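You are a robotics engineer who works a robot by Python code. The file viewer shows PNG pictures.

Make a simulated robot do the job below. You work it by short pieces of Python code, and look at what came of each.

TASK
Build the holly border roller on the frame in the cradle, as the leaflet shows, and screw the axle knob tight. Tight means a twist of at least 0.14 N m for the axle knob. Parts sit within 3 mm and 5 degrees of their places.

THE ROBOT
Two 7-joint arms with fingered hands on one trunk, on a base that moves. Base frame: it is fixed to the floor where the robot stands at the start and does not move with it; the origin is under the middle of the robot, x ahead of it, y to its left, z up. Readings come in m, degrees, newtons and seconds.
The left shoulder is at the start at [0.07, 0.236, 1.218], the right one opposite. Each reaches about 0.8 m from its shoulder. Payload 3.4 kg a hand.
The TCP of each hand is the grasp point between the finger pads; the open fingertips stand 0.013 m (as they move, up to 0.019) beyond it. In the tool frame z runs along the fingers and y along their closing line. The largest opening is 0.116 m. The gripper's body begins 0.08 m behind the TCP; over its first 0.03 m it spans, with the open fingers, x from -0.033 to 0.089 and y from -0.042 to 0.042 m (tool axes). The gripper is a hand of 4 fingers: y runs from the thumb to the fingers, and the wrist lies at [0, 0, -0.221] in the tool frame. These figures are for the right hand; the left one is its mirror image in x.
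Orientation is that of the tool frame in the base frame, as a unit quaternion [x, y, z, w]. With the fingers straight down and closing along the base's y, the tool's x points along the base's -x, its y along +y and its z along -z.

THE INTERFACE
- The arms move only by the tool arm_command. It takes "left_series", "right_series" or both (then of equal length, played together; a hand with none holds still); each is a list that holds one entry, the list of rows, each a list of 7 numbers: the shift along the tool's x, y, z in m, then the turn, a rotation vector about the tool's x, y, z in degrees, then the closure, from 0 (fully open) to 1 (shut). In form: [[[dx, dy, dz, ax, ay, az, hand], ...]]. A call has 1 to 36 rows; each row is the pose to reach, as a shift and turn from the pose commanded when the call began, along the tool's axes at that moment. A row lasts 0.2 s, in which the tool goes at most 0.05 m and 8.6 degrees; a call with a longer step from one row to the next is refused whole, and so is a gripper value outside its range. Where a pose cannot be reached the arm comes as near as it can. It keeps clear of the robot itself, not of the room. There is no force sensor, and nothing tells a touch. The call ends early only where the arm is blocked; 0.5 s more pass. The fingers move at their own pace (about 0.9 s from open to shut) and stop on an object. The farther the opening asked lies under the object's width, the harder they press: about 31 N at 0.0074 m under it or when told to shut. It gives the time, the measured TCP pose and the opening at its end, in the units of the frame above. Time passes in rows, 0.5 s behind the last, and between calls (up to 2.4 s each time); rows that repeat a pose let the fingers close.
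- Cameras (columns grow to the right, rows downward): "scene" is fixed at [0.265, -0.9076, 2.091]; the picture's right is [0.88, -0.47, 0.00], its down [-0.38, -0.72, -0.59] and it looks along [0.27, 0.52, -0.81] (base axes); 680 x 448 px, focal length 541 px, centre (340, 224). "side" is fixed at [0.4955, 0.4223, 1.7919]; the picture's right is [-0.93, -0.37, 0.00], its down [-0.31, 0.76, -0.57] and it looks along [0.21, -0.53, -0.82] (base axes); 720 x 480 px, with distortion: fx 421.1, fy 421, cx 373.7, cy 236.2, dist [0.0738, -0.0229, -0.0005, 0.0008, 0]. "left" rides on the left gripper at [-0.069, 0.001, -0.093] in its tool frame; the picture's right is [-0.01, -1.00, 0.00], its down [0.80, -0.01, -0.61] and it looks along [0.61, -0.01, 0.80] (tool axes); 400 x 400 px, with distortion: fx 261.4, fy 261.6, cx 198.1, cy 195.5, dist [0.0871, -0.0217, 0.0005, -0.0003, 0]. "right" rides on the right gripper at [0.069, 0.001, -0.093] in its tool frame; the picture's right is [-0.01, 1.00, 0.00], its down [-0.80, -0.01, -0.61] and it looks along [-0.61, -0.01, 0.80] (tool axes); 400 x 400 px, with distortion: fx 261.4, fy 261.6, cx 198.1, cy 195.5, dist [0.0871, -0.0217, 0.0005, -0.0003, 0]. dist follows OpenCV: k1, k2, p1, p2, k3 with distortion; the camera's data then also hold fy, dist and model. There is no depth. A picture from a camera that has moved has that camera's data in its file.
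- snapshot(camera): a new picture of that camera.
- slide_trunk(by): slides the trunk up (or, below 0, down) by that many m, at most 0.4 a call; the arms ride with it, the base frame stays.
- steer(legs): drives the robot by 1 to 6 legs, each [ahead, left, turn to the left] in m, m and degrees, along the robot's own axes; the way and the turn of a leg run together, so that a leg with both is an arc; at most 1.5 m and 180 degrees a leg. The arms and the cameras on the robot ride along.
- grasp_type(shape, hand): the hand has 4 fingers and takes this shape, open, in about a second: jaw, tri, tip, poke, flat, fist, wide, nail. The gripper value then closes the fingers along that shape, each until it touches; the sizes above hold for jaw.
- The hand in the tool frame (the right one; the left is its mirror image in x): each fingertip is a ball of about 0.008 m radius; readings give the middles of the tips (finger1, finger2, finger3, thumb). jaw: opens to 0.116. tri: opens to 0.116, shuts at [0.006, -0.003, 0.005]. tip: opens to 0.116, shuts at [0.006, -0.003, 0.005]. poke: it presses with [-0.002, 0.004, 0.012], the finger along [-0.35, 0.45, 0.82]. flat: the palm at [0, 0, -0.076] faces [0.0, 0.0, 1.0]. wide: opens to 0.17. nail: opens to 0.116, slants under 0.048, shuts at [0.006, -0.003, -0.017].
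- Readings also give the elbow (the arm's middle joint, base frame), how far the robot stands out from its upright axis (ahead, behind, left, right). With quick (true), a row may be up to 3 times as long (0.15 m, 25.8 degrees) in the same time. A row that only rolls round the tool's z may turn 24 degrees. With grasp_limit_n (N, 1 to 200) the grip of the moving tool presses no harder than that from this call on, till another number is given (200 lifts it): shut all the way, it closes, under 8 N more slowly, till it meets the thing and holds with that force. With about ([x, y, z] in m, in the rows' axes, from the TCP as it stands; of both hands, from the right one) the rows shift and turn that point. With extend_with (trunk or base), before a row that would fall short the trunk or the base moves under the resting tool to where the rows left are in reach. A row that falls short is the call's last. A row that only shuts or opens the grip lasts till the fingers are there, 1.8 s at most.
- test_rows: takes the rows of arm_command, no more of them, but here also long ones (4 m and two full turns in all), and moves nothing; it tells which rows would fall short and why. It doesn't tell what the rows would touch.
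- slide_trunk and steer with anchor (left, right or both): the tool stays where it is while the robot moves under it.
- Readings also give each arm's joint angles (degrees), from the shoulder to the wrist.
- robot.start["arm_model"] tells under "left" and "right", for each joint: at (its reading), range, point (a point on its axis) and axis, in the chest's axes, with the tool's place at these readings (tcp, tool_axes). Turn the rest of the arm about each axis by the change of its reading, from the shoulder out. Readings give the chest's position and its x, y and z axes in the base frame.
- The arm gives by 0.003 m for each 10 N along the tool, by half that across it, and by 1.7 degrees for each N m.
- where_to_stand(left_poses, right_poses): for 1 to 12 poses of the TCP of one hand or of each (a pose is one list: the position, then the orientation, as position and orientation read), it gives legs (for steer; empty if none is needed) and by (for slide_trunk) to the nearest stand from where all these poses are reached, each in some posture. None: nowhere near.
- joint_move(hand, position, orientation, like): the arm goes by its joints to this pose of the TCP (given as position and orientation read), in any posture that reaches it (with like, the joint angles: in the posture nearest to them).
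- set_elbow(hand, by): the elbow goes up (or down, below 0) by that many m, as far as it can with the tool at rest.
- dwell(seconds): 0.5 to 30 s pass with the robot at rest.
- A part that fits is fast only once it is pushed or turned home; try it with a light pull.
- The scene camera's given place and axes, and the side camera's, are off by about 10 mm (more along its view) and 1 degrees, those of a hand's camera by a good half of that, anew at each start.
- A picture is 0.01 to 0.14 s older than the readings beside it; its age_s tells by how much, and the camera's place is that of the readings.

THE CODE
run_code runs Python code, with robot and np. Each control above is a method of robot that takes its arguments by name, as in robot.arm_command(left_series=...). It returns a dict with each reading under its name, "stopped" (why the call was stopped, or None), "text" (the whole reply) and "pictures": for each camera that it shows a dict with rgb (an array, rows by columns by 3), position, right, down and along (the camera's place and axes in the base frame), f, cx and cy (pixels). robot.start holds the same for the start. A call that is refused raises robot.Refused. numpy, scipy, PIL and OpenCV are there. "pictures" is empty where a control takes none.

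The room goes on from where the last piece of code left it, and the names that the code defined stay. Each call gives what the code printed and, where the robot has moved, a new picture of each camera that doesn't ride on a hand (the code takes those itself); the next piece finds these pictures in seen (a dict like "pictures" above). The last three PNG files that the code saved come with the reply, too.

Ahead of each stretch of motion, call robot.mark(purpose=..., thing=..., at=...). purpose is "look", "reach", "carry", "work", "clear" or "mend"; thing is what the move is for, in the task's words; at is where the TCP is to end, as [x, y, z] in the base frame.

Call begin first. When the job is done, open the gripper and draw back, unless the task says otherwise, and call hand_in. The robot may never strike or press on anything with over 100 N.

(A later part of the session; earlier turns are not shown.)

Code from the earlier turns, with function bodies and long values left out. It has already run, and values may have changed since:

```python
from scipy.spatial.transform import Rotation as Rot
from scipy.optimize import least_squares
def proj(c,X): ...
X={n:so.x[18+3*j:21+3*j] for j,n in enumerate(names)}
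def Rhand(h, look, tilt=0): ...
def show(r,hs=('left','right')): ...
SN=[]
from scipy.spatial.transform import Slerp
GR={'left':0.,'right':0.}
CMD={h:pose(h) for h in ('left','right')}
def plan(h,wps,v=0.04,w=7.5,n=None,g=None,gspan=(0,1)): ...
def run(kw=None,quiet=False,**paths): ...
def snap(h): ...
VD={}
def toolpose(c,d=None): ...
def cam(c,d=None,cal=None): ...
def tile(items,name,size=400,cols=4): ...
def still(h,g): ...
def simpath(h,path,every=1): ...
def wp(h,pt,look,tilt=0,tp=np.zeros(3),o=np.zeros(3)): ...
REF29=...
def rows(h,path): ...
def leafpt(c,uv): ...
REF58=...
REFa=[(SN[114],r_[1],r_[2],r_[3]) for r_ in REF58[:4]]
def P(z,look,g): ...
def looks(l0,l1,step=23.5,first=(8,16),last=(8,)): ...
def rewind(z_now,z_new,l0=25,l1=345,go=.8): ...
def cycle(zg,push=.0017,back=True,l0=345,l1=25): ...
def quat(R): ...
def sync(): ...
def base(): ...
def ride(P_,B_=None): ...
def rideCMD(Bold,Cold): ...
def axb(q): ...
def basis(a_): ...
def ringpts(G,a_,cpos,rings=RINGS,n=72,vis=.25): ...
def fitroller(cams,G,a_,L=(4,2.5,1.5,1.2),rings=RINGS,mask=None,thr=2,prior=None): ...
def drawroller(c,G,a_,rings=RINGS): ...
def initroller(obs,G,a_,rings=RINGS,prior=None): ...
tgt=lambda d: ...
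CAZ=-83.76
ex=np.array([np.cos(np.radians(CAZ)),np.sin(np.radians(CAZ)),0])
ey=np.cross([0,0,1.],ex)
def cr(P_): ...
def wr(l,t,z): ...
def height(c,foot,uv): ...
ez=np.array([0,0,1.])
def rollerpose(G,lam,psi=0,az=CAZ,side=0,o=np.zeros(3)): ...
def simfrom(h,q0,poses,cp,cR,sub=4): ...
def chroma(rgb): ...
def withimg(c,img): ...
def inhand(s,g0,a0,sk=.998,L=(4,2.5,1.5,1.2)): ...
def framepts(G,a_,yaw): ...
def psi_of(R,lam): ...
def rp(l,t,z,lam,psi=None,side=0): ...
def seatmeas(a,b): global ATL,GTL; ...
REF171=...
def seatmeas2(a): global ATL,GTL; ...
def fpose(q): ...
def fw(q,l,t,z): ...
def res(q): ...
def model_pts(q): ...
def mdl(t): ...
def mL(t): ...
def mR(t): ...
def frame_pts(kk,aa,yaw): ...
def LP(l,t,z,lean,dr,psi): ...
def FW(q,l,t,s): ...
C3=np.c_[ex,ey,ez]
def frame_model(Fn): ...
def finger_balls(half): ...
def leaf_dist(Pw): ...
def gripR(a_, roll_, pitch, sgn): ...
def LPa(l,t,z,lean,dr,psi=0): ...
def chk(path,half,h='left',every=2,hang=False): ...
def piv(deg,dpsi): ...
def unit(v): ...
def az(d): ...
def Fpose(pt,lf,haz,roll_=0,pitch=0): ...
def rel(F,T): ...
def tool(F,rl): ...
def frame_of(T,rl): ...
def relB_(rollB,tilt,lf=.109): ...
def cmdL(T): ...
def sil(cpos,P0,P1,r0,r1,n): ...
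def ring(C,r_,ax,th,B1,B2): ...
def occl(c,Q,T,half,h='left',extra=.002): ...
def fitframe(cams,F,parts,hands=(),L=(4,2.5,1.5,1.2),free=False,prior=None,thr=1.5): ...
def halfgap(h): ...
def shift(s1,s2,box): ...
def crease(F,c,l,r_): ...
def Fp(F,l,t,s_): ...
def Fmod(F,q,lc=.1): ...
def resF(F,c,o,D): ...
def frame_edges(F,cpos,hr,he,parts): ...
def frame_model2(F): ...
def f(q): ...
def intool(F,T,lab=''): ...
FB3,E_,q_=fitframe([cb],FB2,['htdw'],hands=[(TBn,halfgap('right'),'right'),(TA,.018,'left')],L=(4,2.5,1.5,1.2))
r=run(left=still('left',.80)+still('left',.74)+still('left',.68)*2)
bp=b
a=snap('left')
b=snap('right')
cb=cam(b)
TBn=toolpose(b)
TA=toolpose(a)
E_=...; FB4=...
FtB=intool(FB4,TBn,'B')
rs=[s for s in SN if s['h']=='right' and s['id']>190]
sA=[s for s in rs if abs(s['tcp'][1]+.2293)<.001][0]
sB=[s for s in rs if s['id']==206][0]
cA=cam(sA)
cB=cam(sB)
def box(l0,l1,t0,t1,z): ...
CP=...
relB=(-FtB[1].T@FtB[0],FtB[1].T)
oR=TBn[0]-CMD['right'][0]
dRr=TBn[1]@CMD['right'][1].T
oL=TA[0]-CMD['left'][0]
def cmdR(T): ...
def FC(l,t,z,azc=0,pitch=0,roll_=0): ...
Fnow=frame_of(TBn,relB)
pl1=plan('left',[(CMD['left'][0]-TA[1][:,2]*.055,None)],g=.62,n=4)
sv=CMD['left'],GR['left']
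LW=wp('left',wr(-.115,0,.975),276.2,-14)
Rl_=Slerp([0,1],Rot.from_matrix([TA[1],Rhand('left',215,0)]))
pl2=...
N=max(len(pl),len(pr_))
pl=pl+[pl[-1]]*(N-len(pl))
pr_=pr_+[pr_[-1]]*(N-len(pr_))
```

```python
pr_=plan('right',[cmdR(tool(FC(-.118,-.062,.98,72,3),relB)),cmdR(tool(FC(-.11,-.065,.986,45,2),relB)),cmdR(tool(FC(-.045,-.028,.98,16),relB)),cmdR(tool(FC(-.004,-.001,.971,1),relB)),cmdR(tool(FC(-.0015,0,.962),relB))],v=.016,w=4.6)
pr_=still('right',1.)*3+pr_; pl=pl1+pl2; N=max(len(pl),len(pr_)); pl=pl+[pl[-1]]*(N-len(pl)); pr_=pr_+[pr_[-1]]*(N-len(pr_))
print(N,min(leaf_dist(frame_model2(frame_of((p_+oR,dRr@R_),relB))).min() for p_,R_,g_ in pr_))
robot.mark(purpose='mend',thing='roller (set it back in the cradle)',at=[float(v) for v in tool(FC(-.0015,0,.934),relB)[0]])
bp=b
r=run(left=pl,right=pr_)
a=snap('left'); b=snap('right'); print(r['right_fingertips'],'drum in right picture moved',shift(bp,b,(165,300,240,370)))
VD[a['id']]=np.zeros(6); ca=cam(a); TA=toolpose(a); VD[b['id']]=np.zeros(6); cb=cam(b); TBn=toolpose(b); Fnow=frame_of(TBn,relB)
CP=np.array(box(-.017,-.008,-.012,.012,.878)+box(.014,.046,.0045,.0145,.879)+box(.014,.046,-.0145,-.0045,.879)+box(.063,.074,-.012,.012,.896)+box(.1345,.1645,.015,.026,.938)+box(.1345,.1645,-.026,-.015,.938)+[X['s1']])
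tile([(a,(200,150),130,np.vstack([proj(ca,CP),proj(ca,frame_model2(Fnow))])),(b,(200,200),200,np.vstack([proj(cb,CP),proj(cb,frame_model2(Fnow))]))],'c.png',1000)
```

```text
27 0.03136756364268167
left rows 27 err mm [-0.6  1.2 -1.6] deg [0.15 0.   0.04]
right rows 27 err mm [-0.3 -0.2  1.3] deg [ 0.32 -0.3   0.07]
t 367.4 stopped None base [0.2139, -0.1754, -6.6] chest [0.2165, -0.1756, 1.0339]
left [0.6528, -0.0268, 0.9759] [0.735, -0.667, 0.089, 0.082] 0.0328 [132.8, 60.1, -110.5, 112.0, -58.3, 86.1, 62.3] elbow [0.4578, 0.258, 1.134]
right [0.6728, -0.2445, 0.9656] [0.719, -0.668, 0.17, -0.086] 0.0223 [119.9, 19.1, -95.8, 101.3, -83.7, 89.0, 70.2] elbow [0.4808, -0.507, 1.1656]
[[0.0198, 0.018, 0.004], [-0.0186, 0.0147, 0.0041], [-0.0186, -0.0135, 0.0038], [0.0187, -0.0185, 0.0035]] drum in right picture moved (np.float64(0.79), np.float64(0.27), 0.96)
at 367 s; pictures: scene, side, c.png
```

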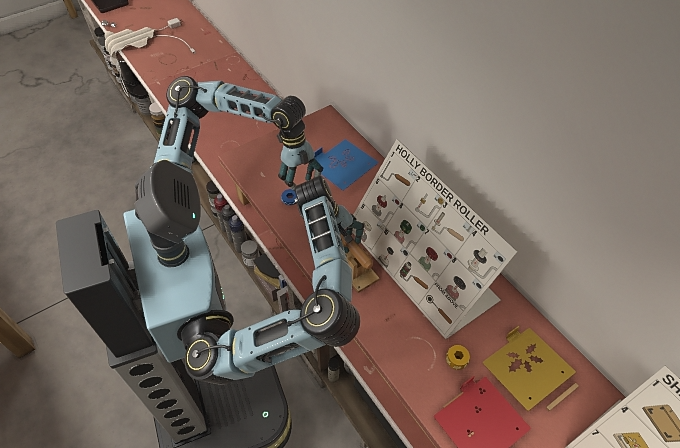

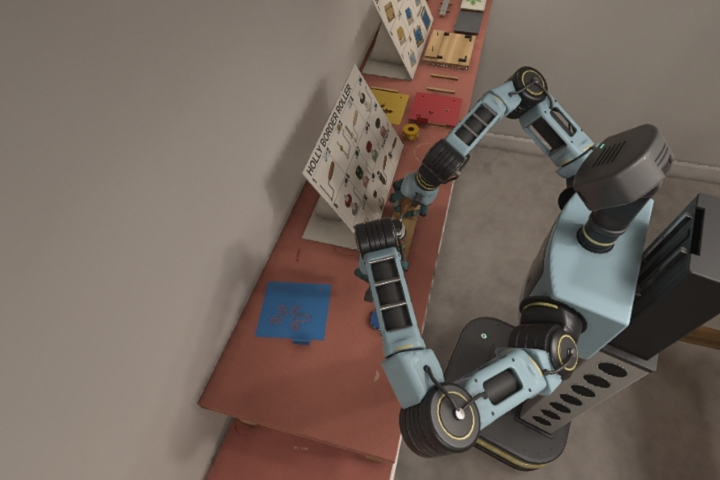

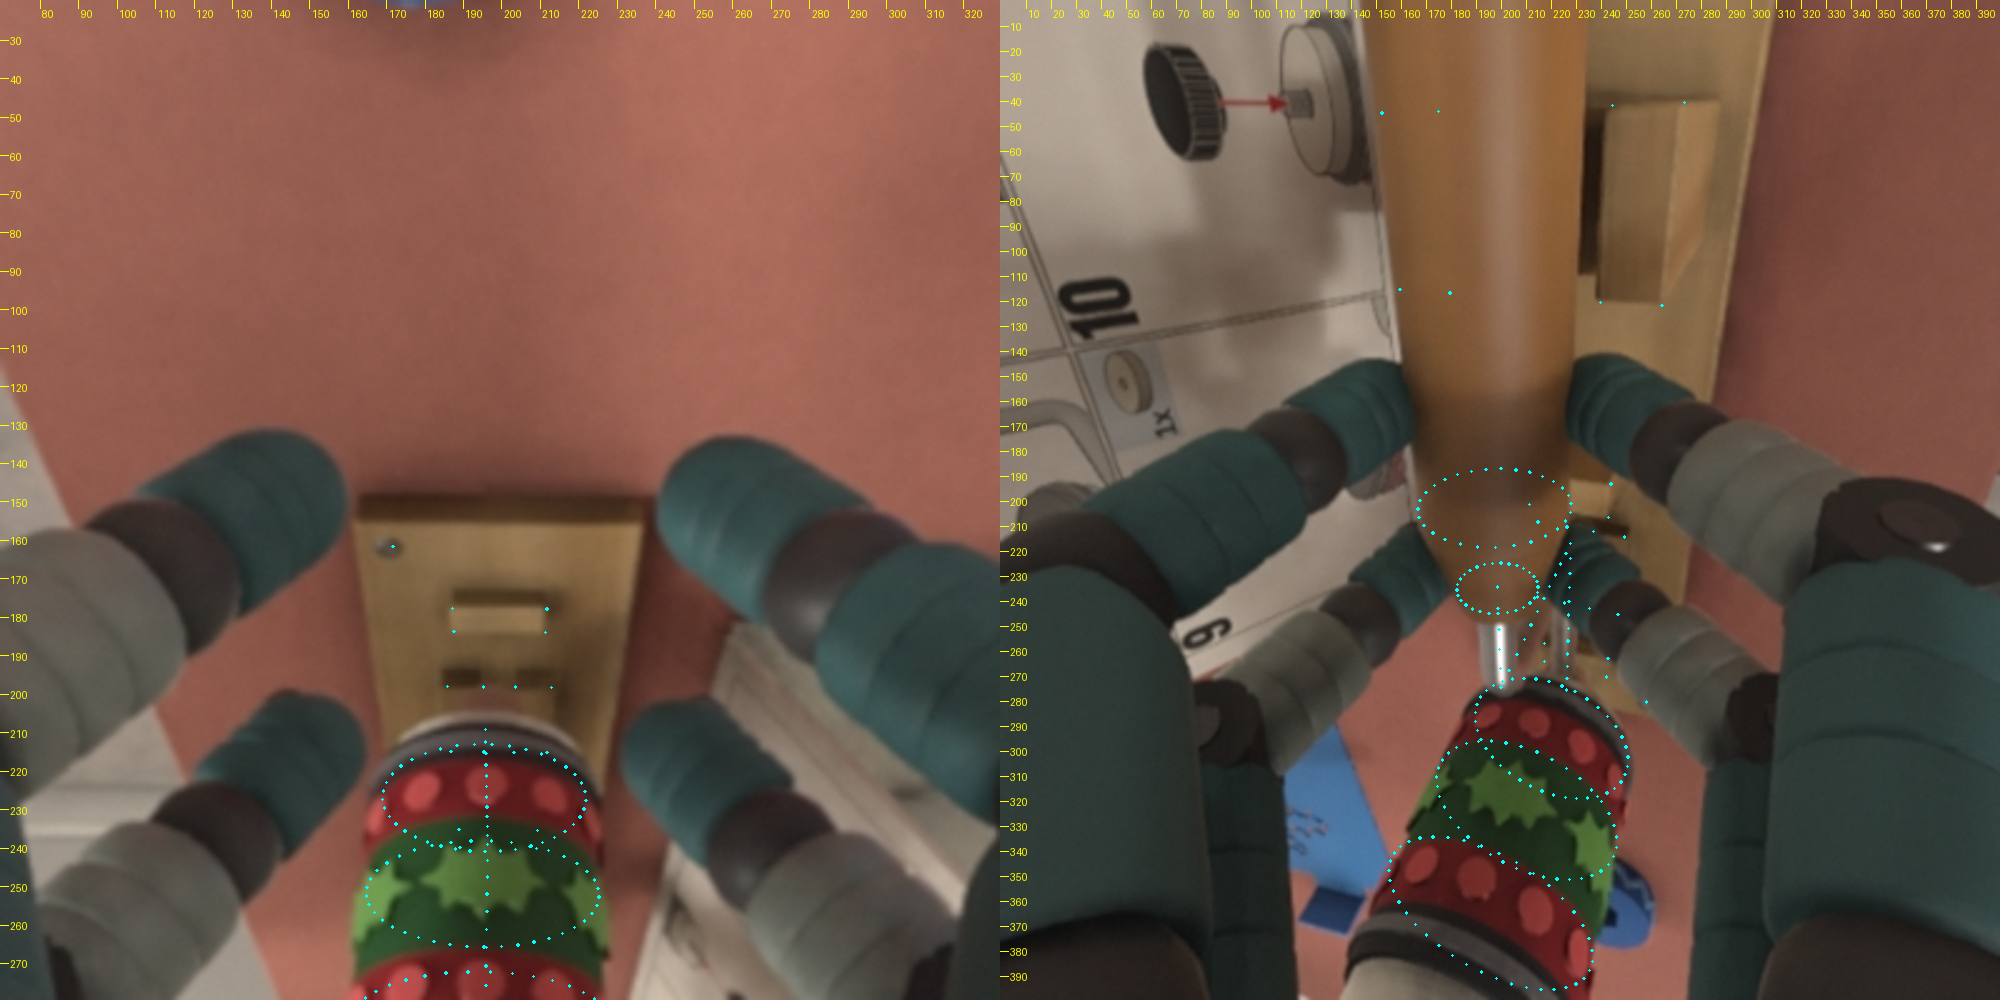

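```python
tile([(a,(198,180),45,proj(ca,CP)),(a,(198,290),100,proj(ca,frame_model2(Fnow))),(b,(255,80),55,proj(cb,CP)),(b,(235,235),55,proj(cb,CP))],'c.png',900,cols=2)
print([(cr(x[1])[0].tolist()) for x in REF58+REFa+REF29+REF171])
```

```text
[[-31.6, -26.5, 870.9], [21.5, 108.0, 937.4], [-40.0, -34.0, 871.0], [-40.6, 34.4, 871.0], [7.2, 64.9, 862.7], [398.2, 4.7, 859.0], [482.8, 56.6, 886.0], [-31.6, -26.5, 870.9], [21.5, 108.0, 937.4], [-40.0, -34.0, 871.0], [-40.6, 34.4, 871.0], [191.7, -26.4, 870.8], [-31.4, -26.4, 870.8], [-168.2, -21.6, 872.6], [-125.8, 109.0, 859.9], [-276.7, -48.0, 868.1], [7.4, 64.6, 863.3], [166.4, 80.7, 889.5], [65.7, 92.0, 910.2], [20.8, 107.7, 937.9], [216.9, 70.1, 870.6], [65.4, 77.3, 884.7], [200.0, 35.0, 871.0], [200.0, -35.0, 871.0], [301.8, -10.8, 859.0], [331.4, 89.3, 901.6], [200.8, 108.1, 935.7], [64.1, 91.8, 908.9]]
at 367 s; pictures: c.png
```

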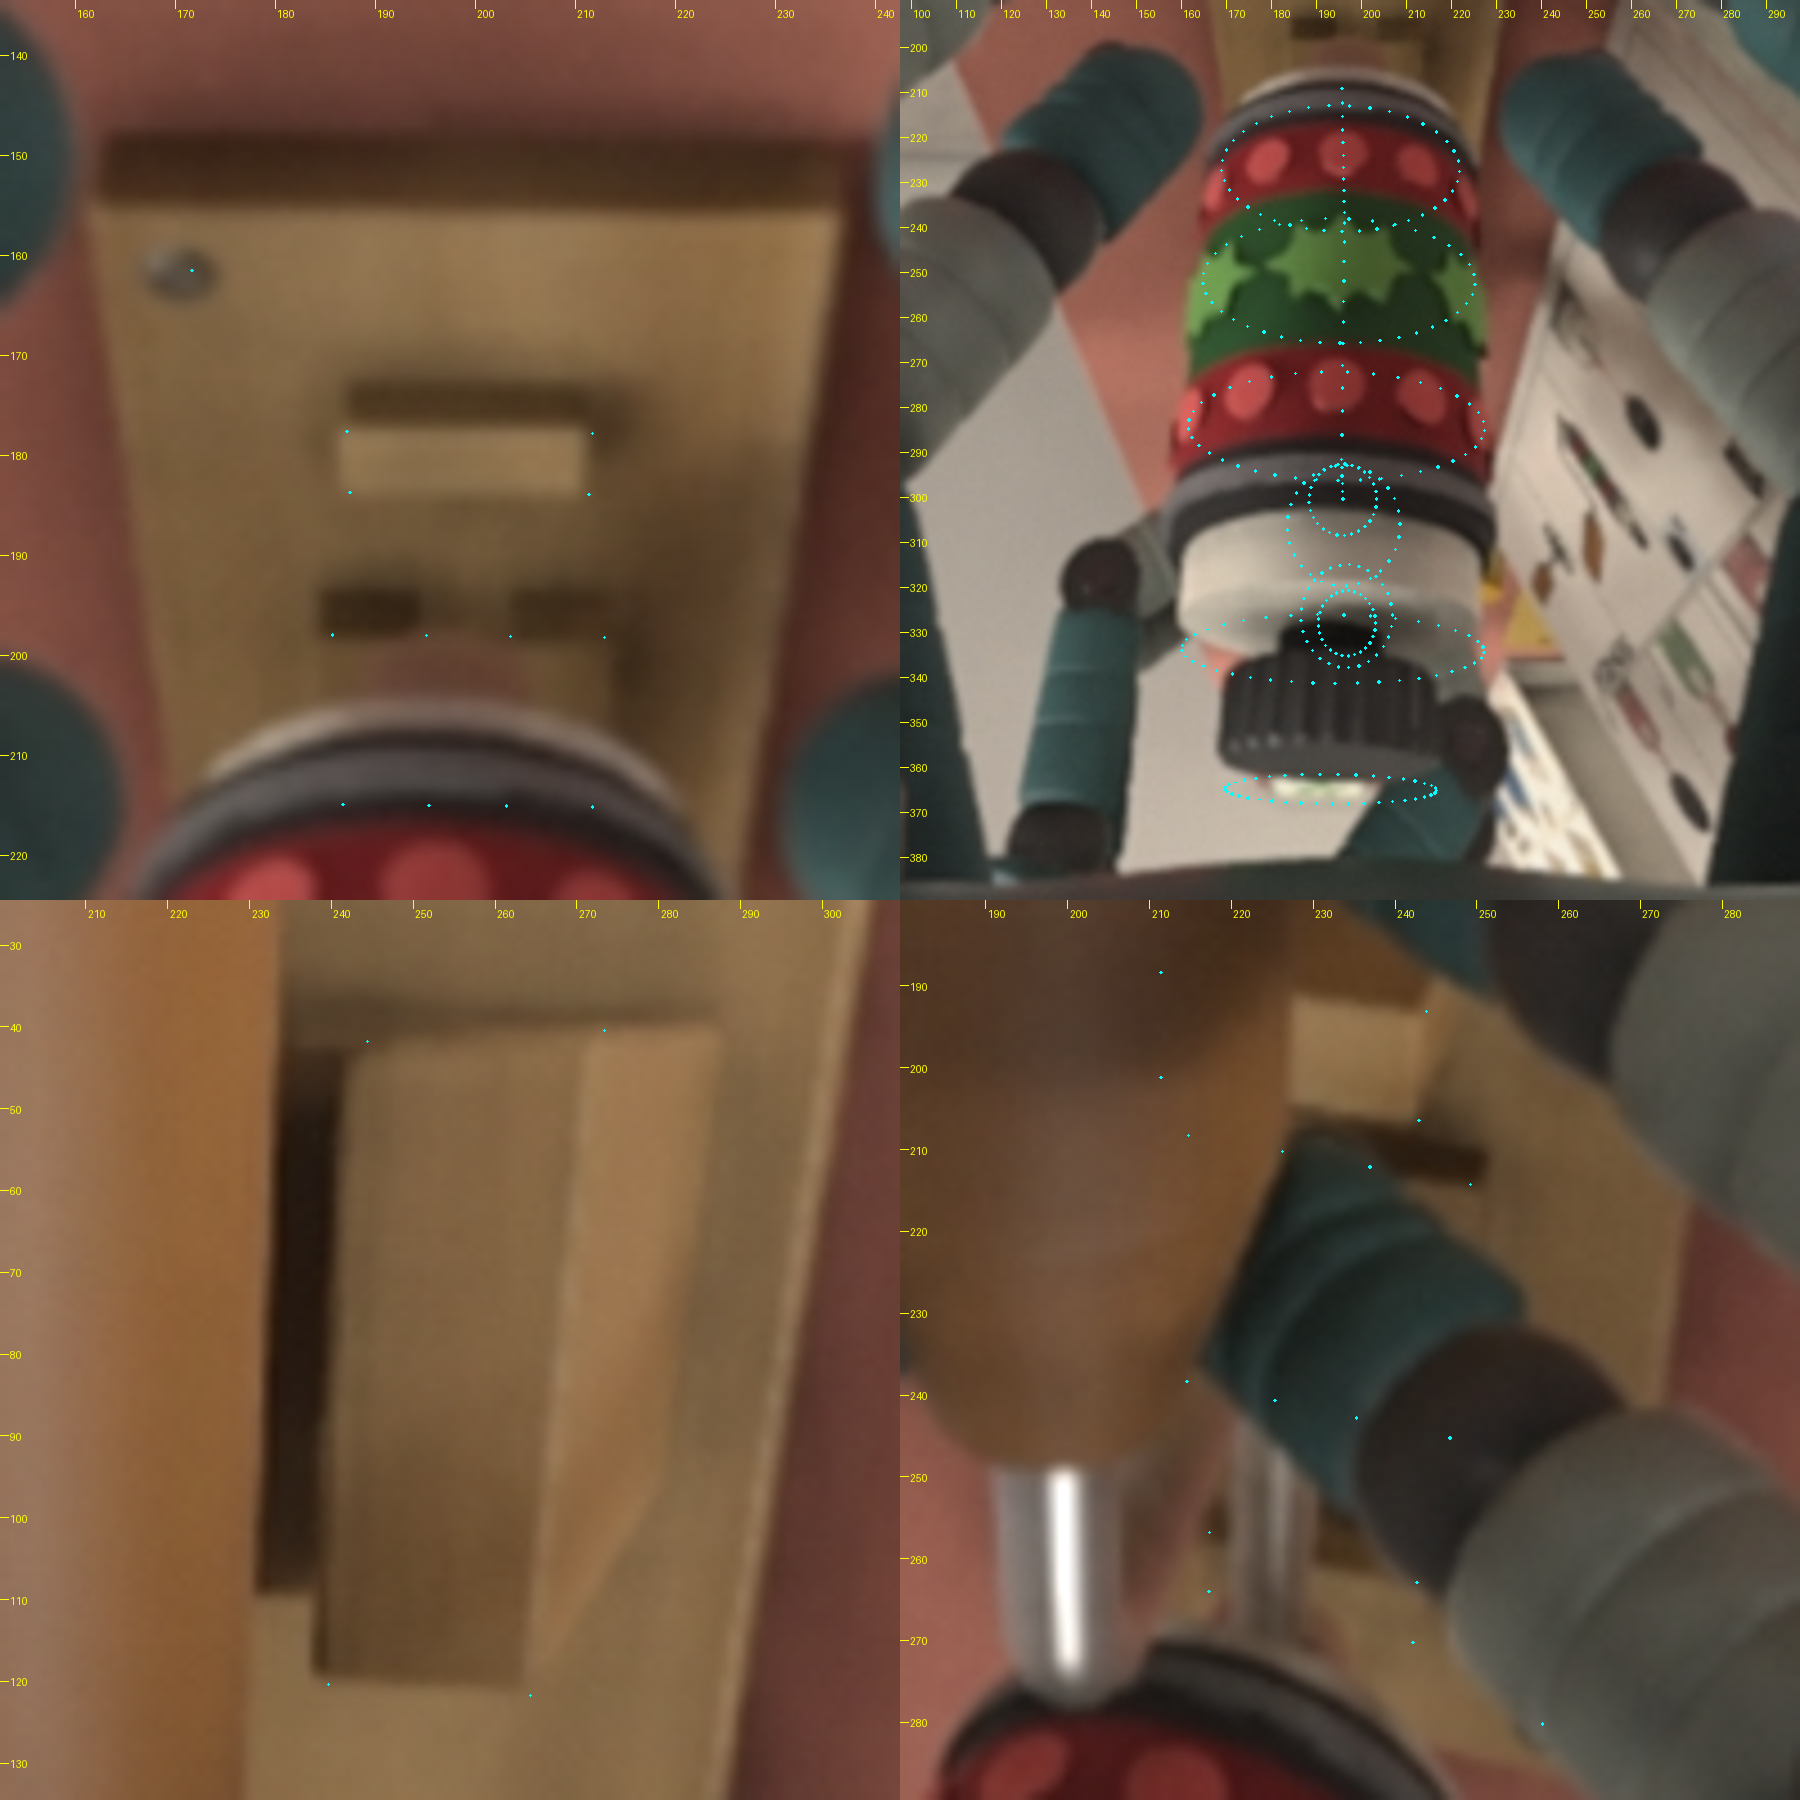

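```python
obL=[(X['s1'],(170.5,161.8),.4),(wr(-.0403,-.0345,.871),(161,155.2),.6),(wr(-.0403,.0345,.871),(236.8,155.5),.6),(wr(-.017,-.012,.878),(186,177),.6),(wr(-.017,.012,.878),(211,177.3),.6),(wr(-.008,-.012,.878),(186.2,183.7),.6),(wr(-.008,.012,.878),(210.7,183.8),.6),(wr(.014,-.0145,.879),(184.5,198),.7),(wr(.014,-.0045,.879),(194.5,198.2),.7),(wr(.014,.0045,.879),(203.5,198.3),.7)]
obR=[(wr(.1645,-.015,.938),(241.8,42),1.),(wr(.1645,-.026,.938),(271,41),1.2),(wr(.1345,-.015,.938),(238.5,119.3),1.),(wr(.1345,-.026,.938),(264,121),1.2),(wr(.074,-.012,.896),(243.5,193),.8),(wr(.063,-.012,.896),(242.7,206.5),.8)]
def loc(s,ob,sp=.0015,sr=.003):
    so=least_squares(lambda d:np.r_[np.concatenate([(proj(cam(s,d),P_)[0]-u)/w for P_,u,w in ob]),d[:3]/sp,d[3:]/sr],np.zeros(6),x_scale=1e-3,loss='soft_l1'); VD[s['id']]=so.x
    print(s['h'],'camera shift',(so.x[:3]*1e3).round(1),np.degrees(so.x[3:]).round(2),'res',so.fun[:-6].round(1))
loc(a,obL); loc(b,obR); ca=cam(a); cb=cam(b); TA=toolpose(a); TBn=toolpose(b)
def report(F):
    print('foot',cr(Fp(F,0,0,.875))[0],'wire corner',cr(Fp(F,.058,0,.875))[0],'knob',cr(Fp(F,0,0,.9985))[0],'handle at walls',cr(Fp(F,.15,0,.933))[0],'yaw',np.degrees(np.arcsin(F[1][:,0]@ey)).round(2),'pitch',np.degrees(np.arcsin(F[1][2,0])).round(2),'roll to +t',np.degrees(np.arcsin(F[1][:,2]@ey)).round(2))
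Fi=frame_of(TBn,relB); report(Fi)
Fi=Fmod(Fi,np.r_[-ex*.002-ez*.003,0,0,0])
# the left picture alone, then both
def fit2(Fi,L=(3,2,1.2)):
    return fitframe([ca,cb],Fi,['dk','htdw'],hands=[(TBn,halfgap('right'),'right'),(TA,halfgap('left'),'left')],L=L)
F5,E_,q_=fitframe([ca],Fi,['dk'],hands=[(TA,halfgap('left'),'left')],L=(3.5,2,1.2)); report(F5)
F6,E_,q_=fit2(F5); report(F6); intool(F6,TBn,'B')
tile([(a,(198,290),100,np.vstack([E_[0]])),(b,(200,230),170,E_[1]),(a,(198,290),100,proj(ca,frame_model2(F6))),(b,(200,230),170,proj(cb,frame_model2(F6)))],'c.png',900,cols=2)
```

```text
left camera shift [ 0.9 -0.3 -0.5] [-0.01 -0.04 -0.01] res [ 0.5 -0.6  0.2 -0.9 -0.9 -0.4  0.4  1.2 -0.2  1.   0.6  0.2 -0.3  0.3  0.6  0.1 -0.3 -0.1 -1.1 -0.1]
right camera shift [-0.6 -0.1  0.2] [-0.01 -0.03 -0.11] res [ 1.  -0.1  0.5 -0.5 -0.1  0.9 -0.9  0.4 -0.3 -0.1 -0.4 -0.4]
foot [ -0.8  -3.7 904.4] wire corner [ 57.1  -3.5 904.5] knob [  -0.9   -3.  1027.9] handle at walls [149.1  -3.  962.5] yaw 0.13 pitch 0.04 roll to +t 0.29
frame fit: shift [0.3 2.1 3.5] turn [-1.78 -0.94 -0.45] r 0.014 end 0.205 rms 0.23 [136] sd [5.15 0.6  0.41] [0.2  0.16 2.97]
foot [ -2.9  -1.6 901.7] wire corner [ 55.   -2.  903.6] knob [  -7.1   -2.6 1025.1] handle at walls [145.   -2.9 964.7] yaw -0.33 pitch 1.92 roll to +t -0.44
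frame fit: shift [-0.1 -0.9 -0.4] turn [0.01 0.19 0.13] r 0.0143 end 0.205 rms 0.28 [130, 122] sd [0.11 0.15 0.3 ] [0.16 0.11 0.07]
foot [ -2.1  -2.3 901.4] wire corner [ 55.8  -2.4 903.3] knob [  -6.2   -2.8 1024.8] handle at walls [145.9  -3.  964.3] yaw -0.19 pitch 1.89 roll to +t -0.26
B at tool x -0.019 l 0.0903 [-0.019   0.0005  0.001 ]
B at tool x 0.019 l 0.1286 [ 0.019  -0.0003  0.0053]
B a in tool [ 0.0986 -0.346  -0.9331]
at 367 s; pictures: c.png
```

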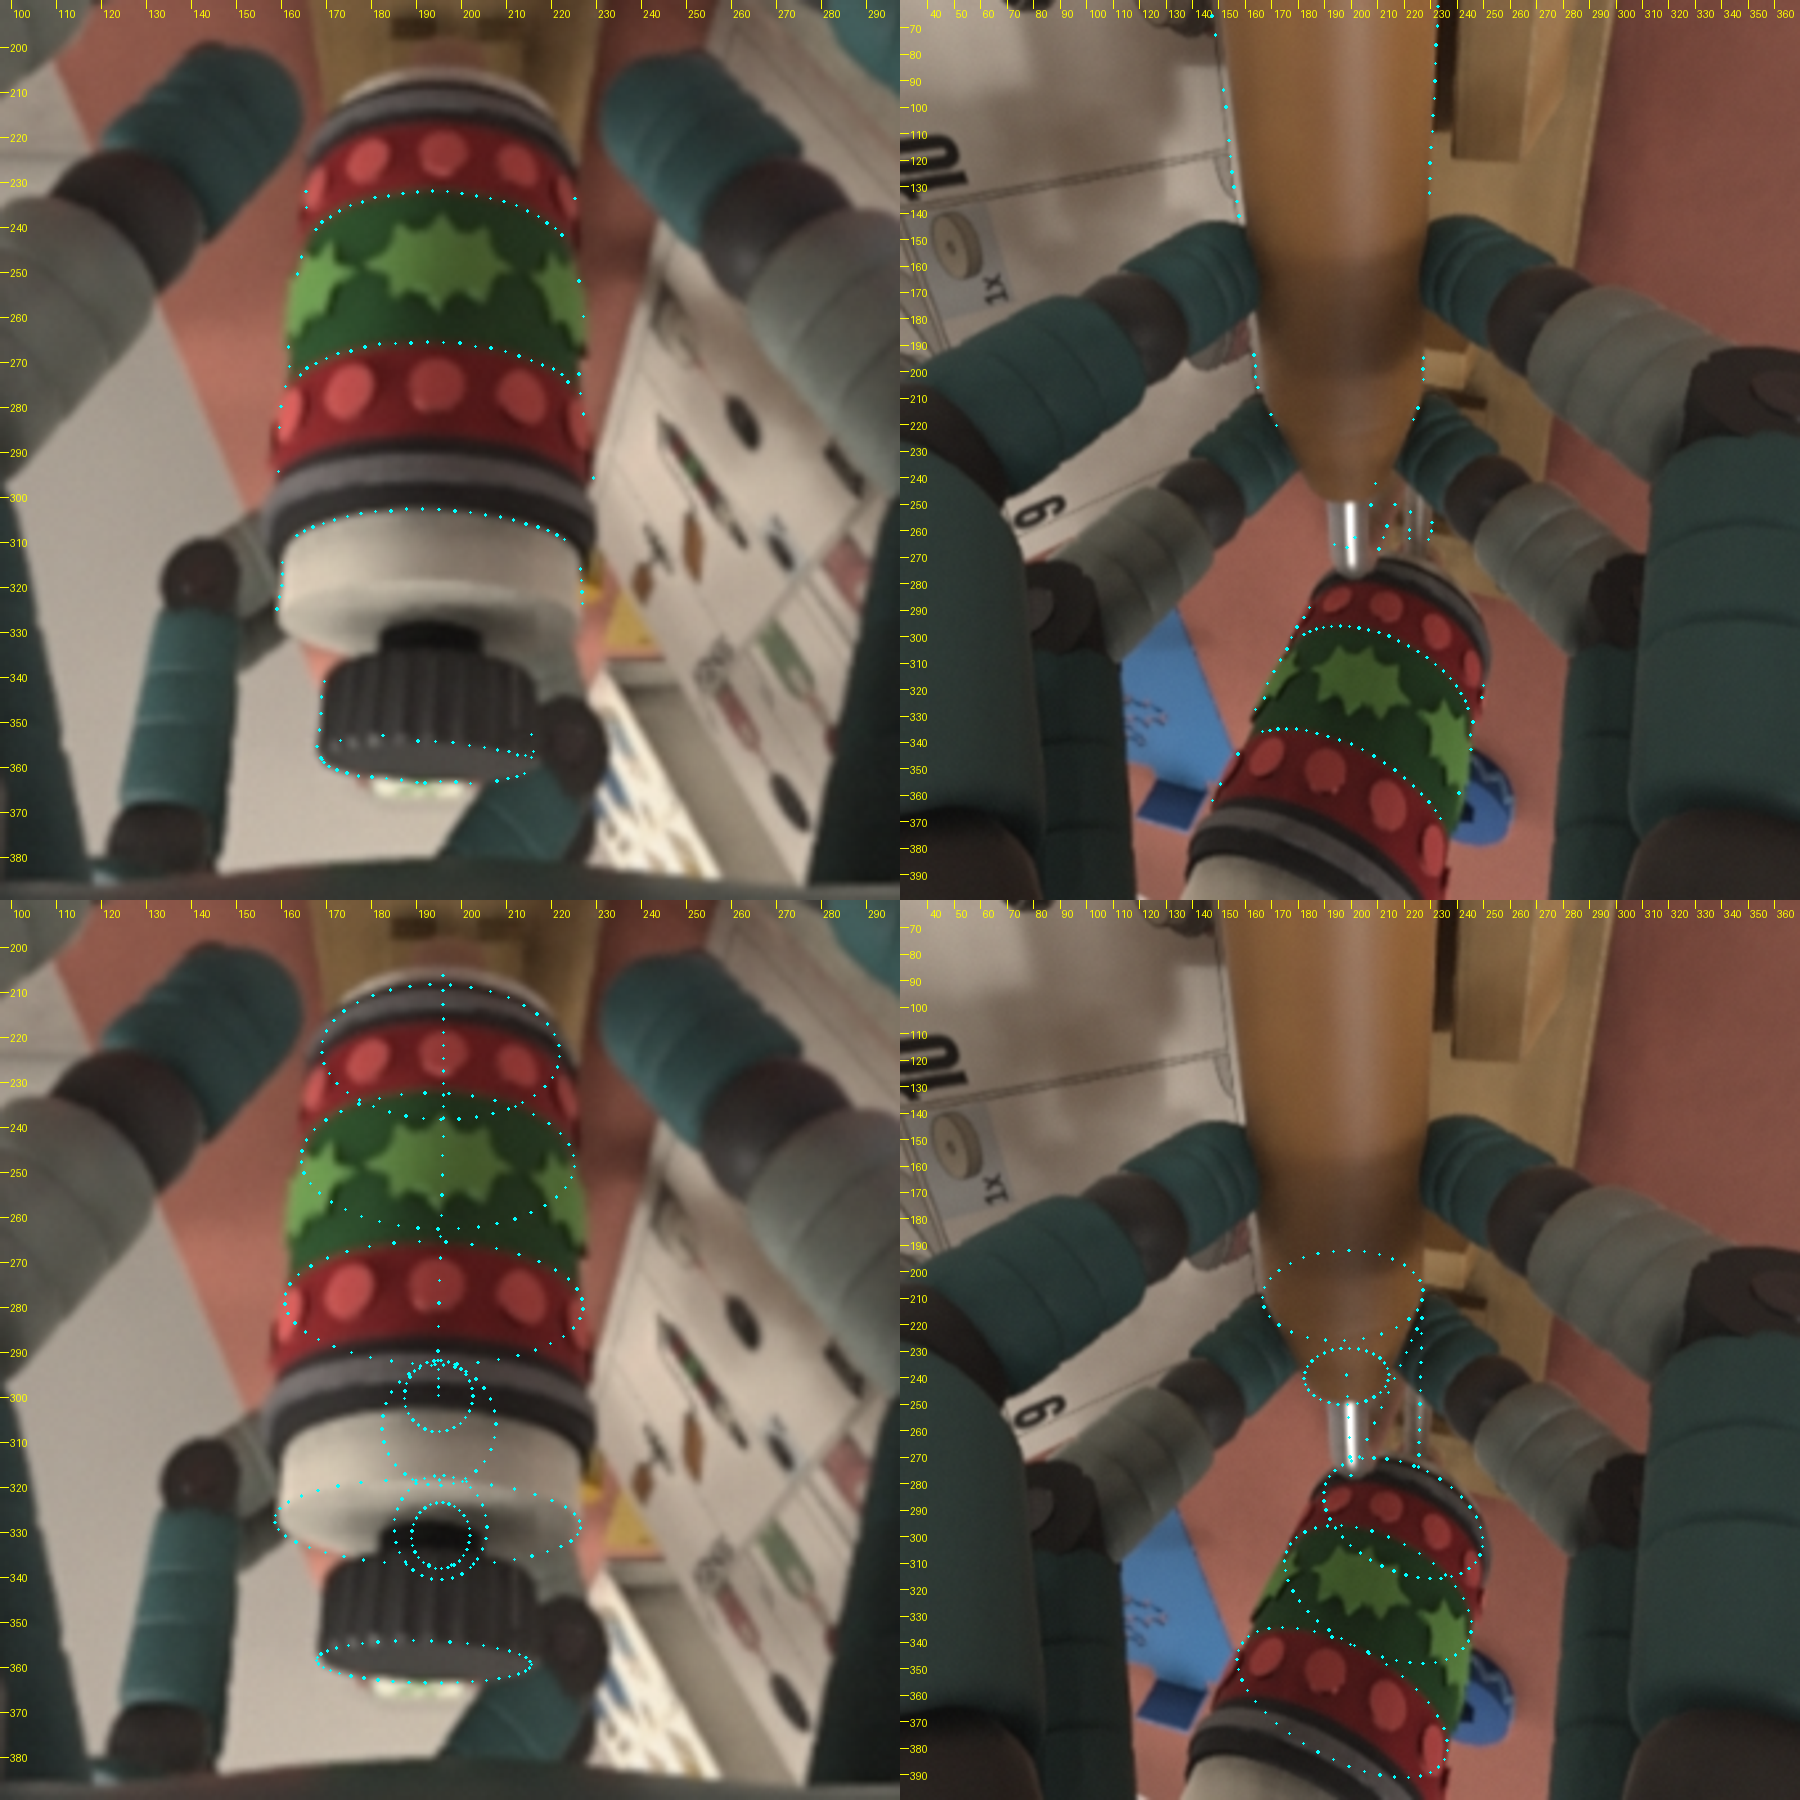

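```python
relB=rel(F6,TBn); oR=TBn[0]-CMD['right'][0]; dRr=TBn[1]@CMD['right'][1].T
pr_=plan('right',[cmdR(tool(FC(-.0025,0,.956,0,.3),relB)),cmdR(tool(FC(-.0025,0,.943,0,.2),relB))],v=.005,w=1.2)
bp=b; ap=a
r=run(right=pr_)
a=snap('left'); b=snap('right'); print(r['right_fingertips'],'drum in right picture moved',shift(bp,b,(165,300,240,370)),'cradle in left picture',shift(ap,a,(165,148,230,186)))
VD[a['id']]=VD[ap['id']].copy(); VD[b['id']]=VD[bp['id']].copy(); ca=cam(a); cb=cam(b); TA=toolpose(a); TBn=toolpose(b)
tile([(a,(198,250),110,np.vstack([proj(ca,CP),proj(ca,frame_model2(frame_of(TBn,relB)))])),(b,(250,100),70,proj(cb,CP)),(b,(235,235),55,proj(cb,CP))],'c.png',900,cols=2)
```

```text
right rows 6 err mm [-0.1 -1.   2.1] deg [-0.   -0.37 -0.22]
t 369.1 stopped None base [0.2139, -0.1754, -6.6] chest [0.2165, -0.1756, 1.0339]
right [0.6761, -0.2466, 0.9469] [0.718, -0.671, 0.16, -0.092] 0.0223 [117.7, 20.5, -97.0, 102.8, -85.5, 86.4, 71.0] elbow [0.483, -0.5125, 1.1549]
[[0.0198, 0.018, 0.004], [-0.0186, 0.0147, 0.0041], [-0.0186, -0.0135, 0.0038], [0.0187, -0.0185, 0.0035]] drum in right picture moved (np.float64(0.06), np.float64(-0.04), 0.99) cradle in left picture (np.float64(-1.0), np.float64(0.28), 0.93)
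at 369 s; pictures: scene, side, c.png
```

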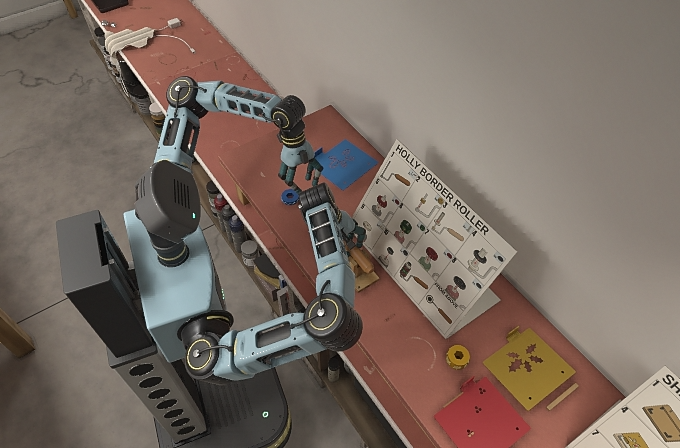

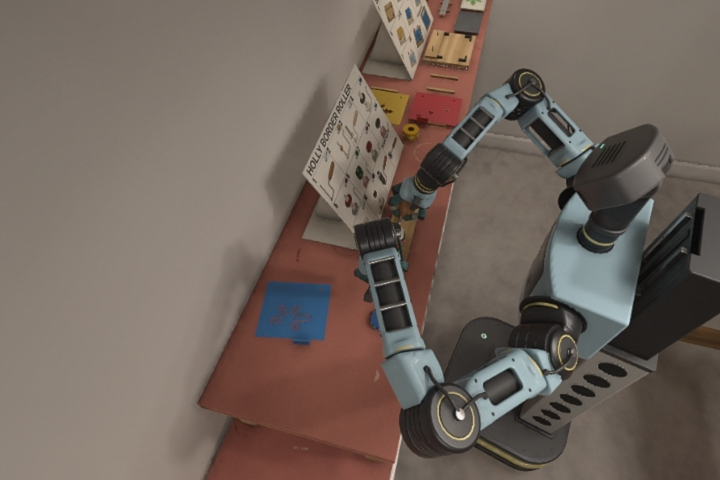

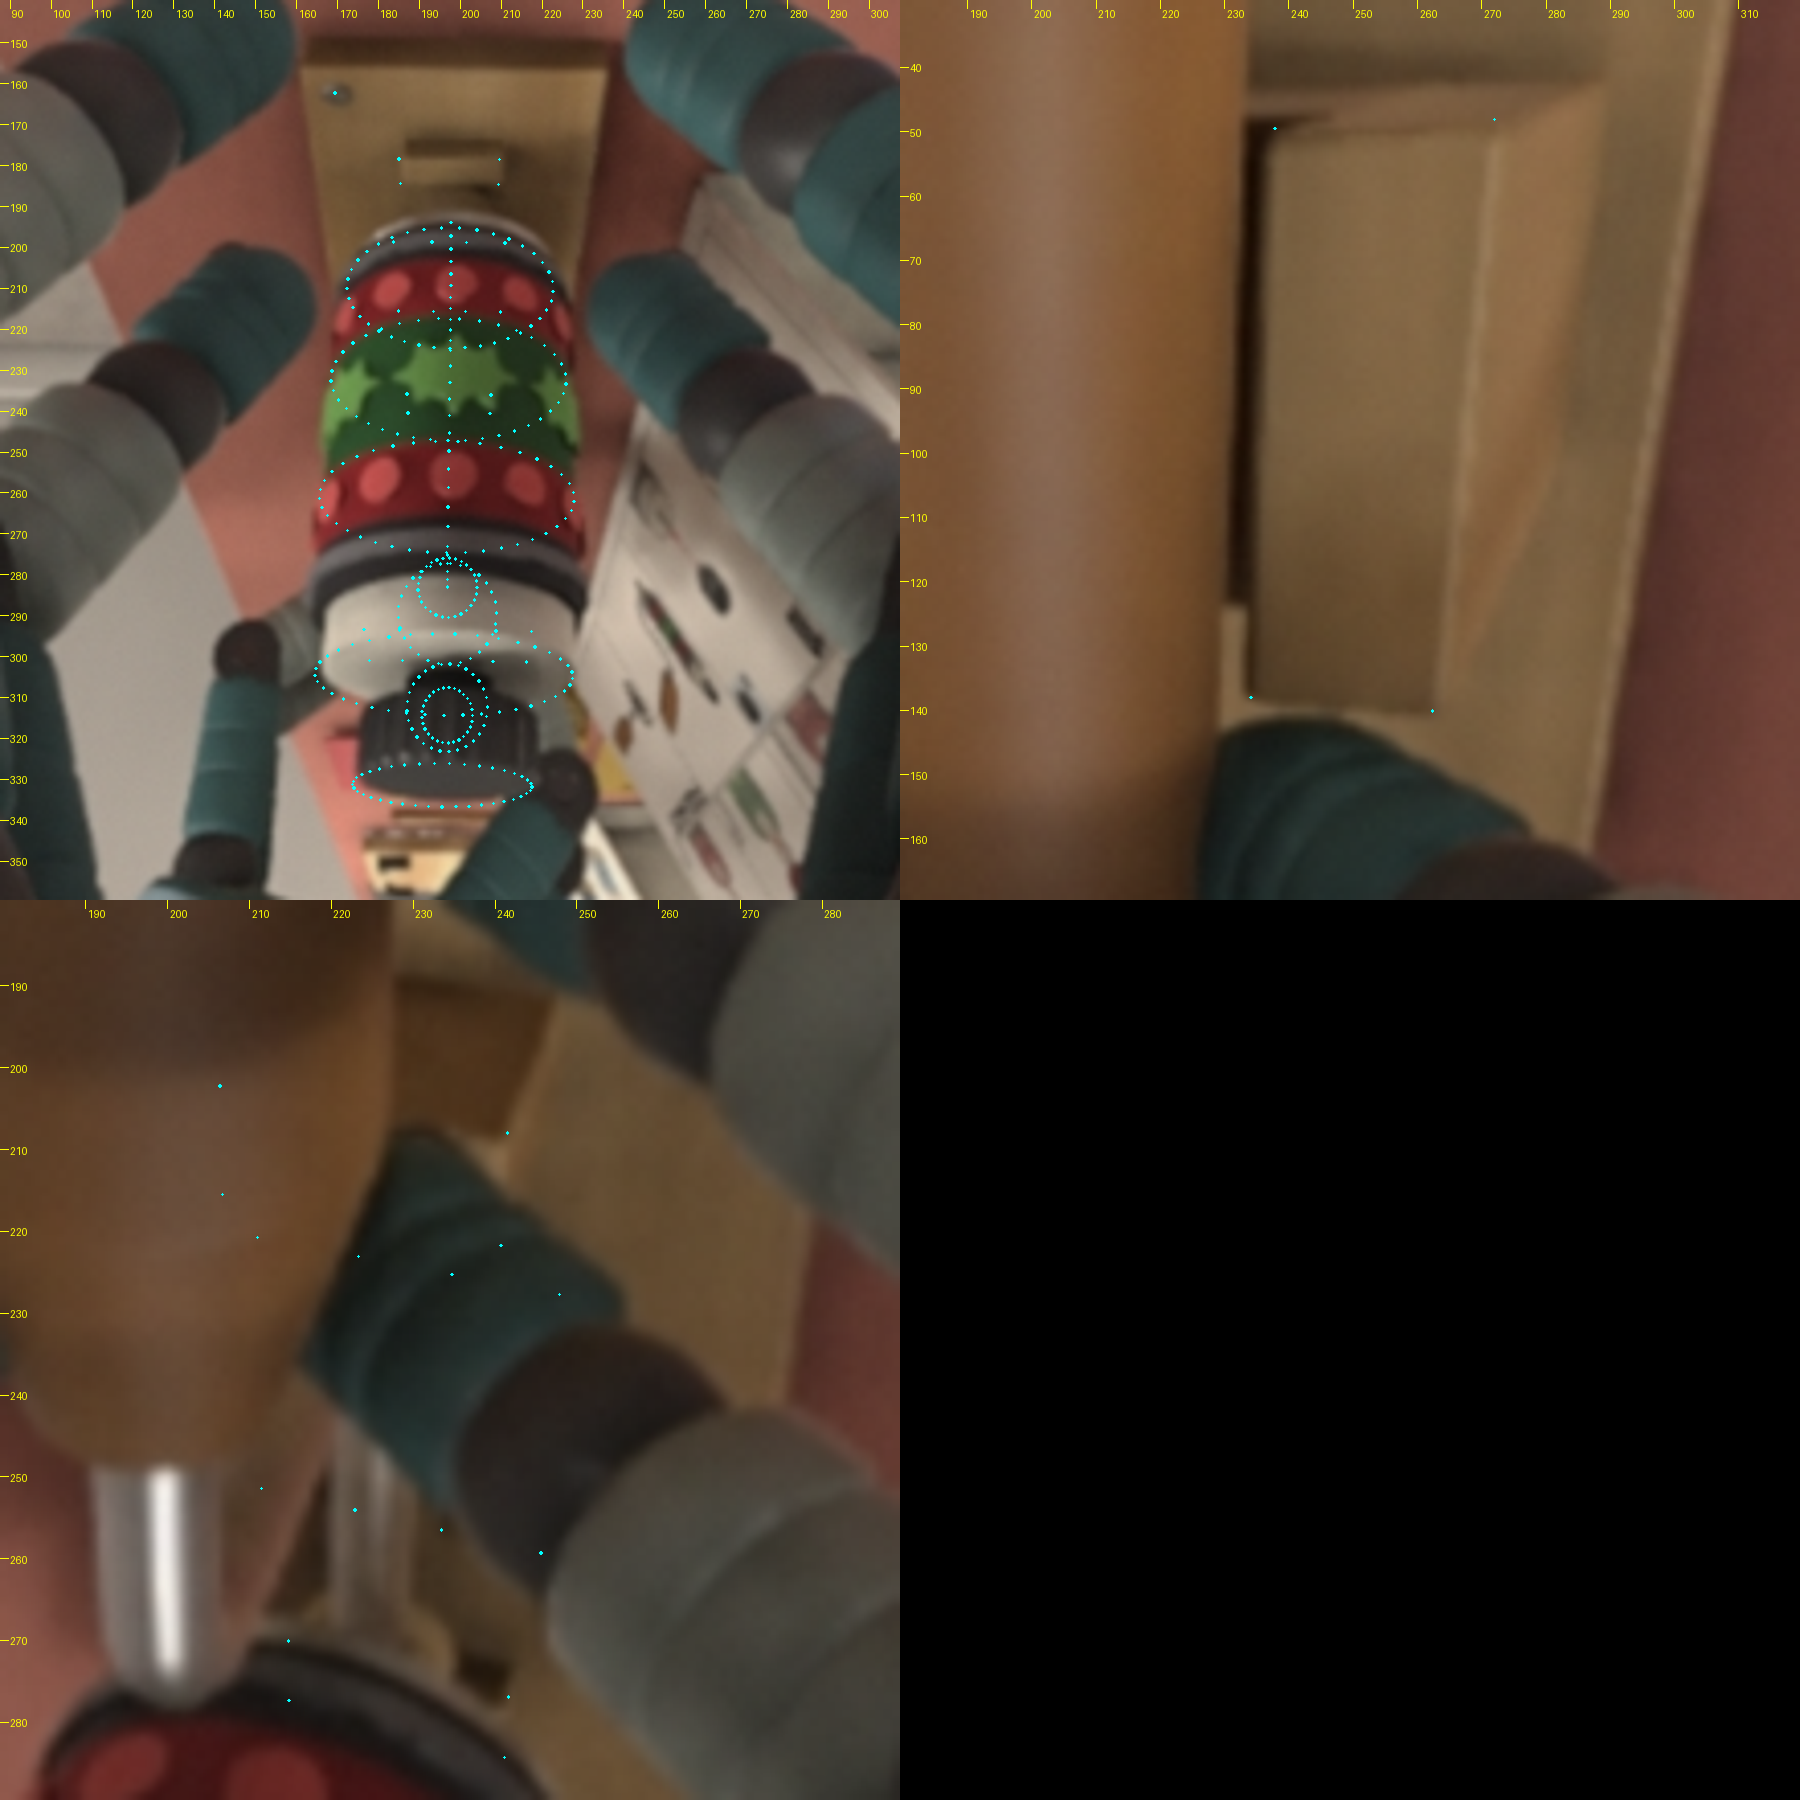

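```python
obL2=[(P_,(u[0]-1.0,u[1]+.3),w) for P_,u,w in obL]; loc(a,obL2)
obR2=[(wr(.1645,-.015,.938),(236.8,51.3),1.),(wr(.1645,-.026,.938),(271.5,49.8),1.2),(wr(.1345,-.015,.938),(233.7,138.3),1.),(wr(.1345,-.026,.938),(262.8,140.5),1.2),(wr(.074,-.012,.896),(241,209),.8),(wr(-.008,-.012,.878),(241.5,278),.8)]; loc(b,obR2)
ca=cam(a); cb=cam(b); TA=toolpose(a); TBn=toolpose(b); Fi=frame_of(TBn,relB); report(Fi)
F7,E_,q_=fit2(Fi,L=(2.5,1.5,1.2)); report(F7); intool(F7,TBn,'B')
```

```text
left camera shift [ 0.7 -0.6 -0.3] [-0.02 -0.04 -0.01] res [ 0.4 -0.6  0.2 -0.8 -1.1 -0.3  0.4  1.2 -0.2  1.1  0.6  0.1 -0.3  0.3  0.7  0.  -0.2 -0.1 -1.  -0.2]
right camera shift [-0.6 -0.4 -0.2] [-0.06 -0.01 -0.07] res [ 0.6 -0.5  0.  -0.2 -0.   0.9 -0.7  0.7  0.2 -0.3 -0.3 -0.5]
foot [ -1.    0.4 884.4] wire corner [ 57.    0.2 884.9] knob [  -2.     0.3 1007.9] handle at walls [148.5  -0.1 943.6] yaw -0.18 pitch 0.47 roll to +t -0.01
frame fit: shift [-0.2  0.1 -0.4] turn [ 0.2   0.3  -0.08] r 0.0139 end 0.205 rms 0.23 [124, 132] sd [0.11 0.15 0.31] [0.17 0.09 0.07]
foot [ -1.3   0.1 884.4] wire corner [ 56.7  -0.2 884.6] knob [  -1.9    0.7 1007.9] handle at walls [148.4  -0.3 943. ] yaw -0.26 pitch 0.24 roll to +t 0.28
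B at tool x -0.019 l 0.0904 [-0.019   0.0007  0.0013]
B at tool x 0.019 l 0.1287 [0.019  0.0001 0.0057]
B a in tool [ 0.1023 -0.3506 -0.9309]
at 369 s; pictures: none, as the robot has not moved
```

```python
relB=rel(F7,TBn)
p0_=CMD['right'][0]; Rc_=CMD['right'][1]
bp=b; ap=a; TBp=TBn
r=run(right=[(p0_+[0,0,-d],Rc_,1.) for d in (.002,.005,.008,.0102)])
a=snap('left'); b=snap('right'); sh=shift(ap,a,(165,148,230,172)); print(r['right_fingertips'],'drum in right picture moved',shift(bp,b,(165,300,240,370)),'cradle in left picture',sh)
loc(a,[(P_,(u[0]+sh[0],u[1]+sh[1]),w) for P_,u,w in obL2]); VD[b['id']]=VD[bp['id']].copy()
ca=cam(a); cb=cam(b); TA=toolpose(a); TBn=toolpose(b); Fi=frame_of(TBn,relB); report(Fi)
F8,E_,q_=fit2(Fi,L=(2.5,1.5,1.2)); report(F8); intool(F8,TBn,'B')
tile([(a,(198,250),110,np.vstack([proj(ca,CP),proj(ca,frame_model2(F8))])),(b,(200,200),200,proj(cb,CP))],'c.png',950,cols=2)
```

```text
right rows 4 err mm [-0.4 -1.8  4.4] deg [ 0.42 -0.42 -0.23]
t 370.1 stopped None base [0.2139, -0.1754, -6.6] chest [0.216, -0.1747, 1.0351]
right [0.6758, -0.2474, 0.939] [0.718, -0.672, 0.158, -0.095] 0.0216 [117.5, 20.8, -98.1, 103.7, -86.0, 84.9, 71.7] elbow [0.4832, -0.5172, 1.1521]
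[[0.0198, 0.018, 0.004], [-0.0189, 0.0137, 0.0039], [-0.0186, -0.0135, 0.0038], [0.0192, -0.0181, 0.0029]] drum in right picture moved (np.float64(-2.05), np.float64(4.47), 0.97) cradle in left picture (np.float64(0.28), np.float64(-0.44), 0.99)
left camera shift [ 0.6 -0.6 -0.1] [-0.03 -0.03 -0.01] res [ 0.4 -0.6  0.2 -0.8 -1.  -0.4  0.4  1.2 -0.2  1.   0.6  0.2 -0.3  0.3  0.6  0.1 -0.2 -0.  -1.  -0.1]
foot [ -0.6  -0.8 877.7] wire corner [ 57.4  -1.1 877.5] knob [  -0.2   -0.7 1001.2] handle at walls [149.6  -1.5 935.1] yaw -0.28 pitch -0.21 roll to +t 0.09
frame fit: shift [ 2.   0.4 -5.2] turn [2.3  1.83 1.17] r 0.0143 end 0.205 rms 0.37 [90, 99] sd [0.16 0.23 0.43] [0.23 0.12 0.1 ]
foot [ -3.2  -2.4 876.9] wire corner [ 54.8  -1.5 874.2] knob [   2.6    1.3 1000.2] handle at walls [149.4   1.6 927.8] yaw 0.85 pitch -2.7 roll to +t 1.68
B at tool x -0.019 l 0.0912 [-0.019   0.0006  0.0065]
B at tool x 0.019 l 0.1297 [ 0.019  -0.0001  0.0128]
B a in tool [ 0.1431 -0.3772 -0.915 ]
at 370 s; pictures: scene, side, c.png
```

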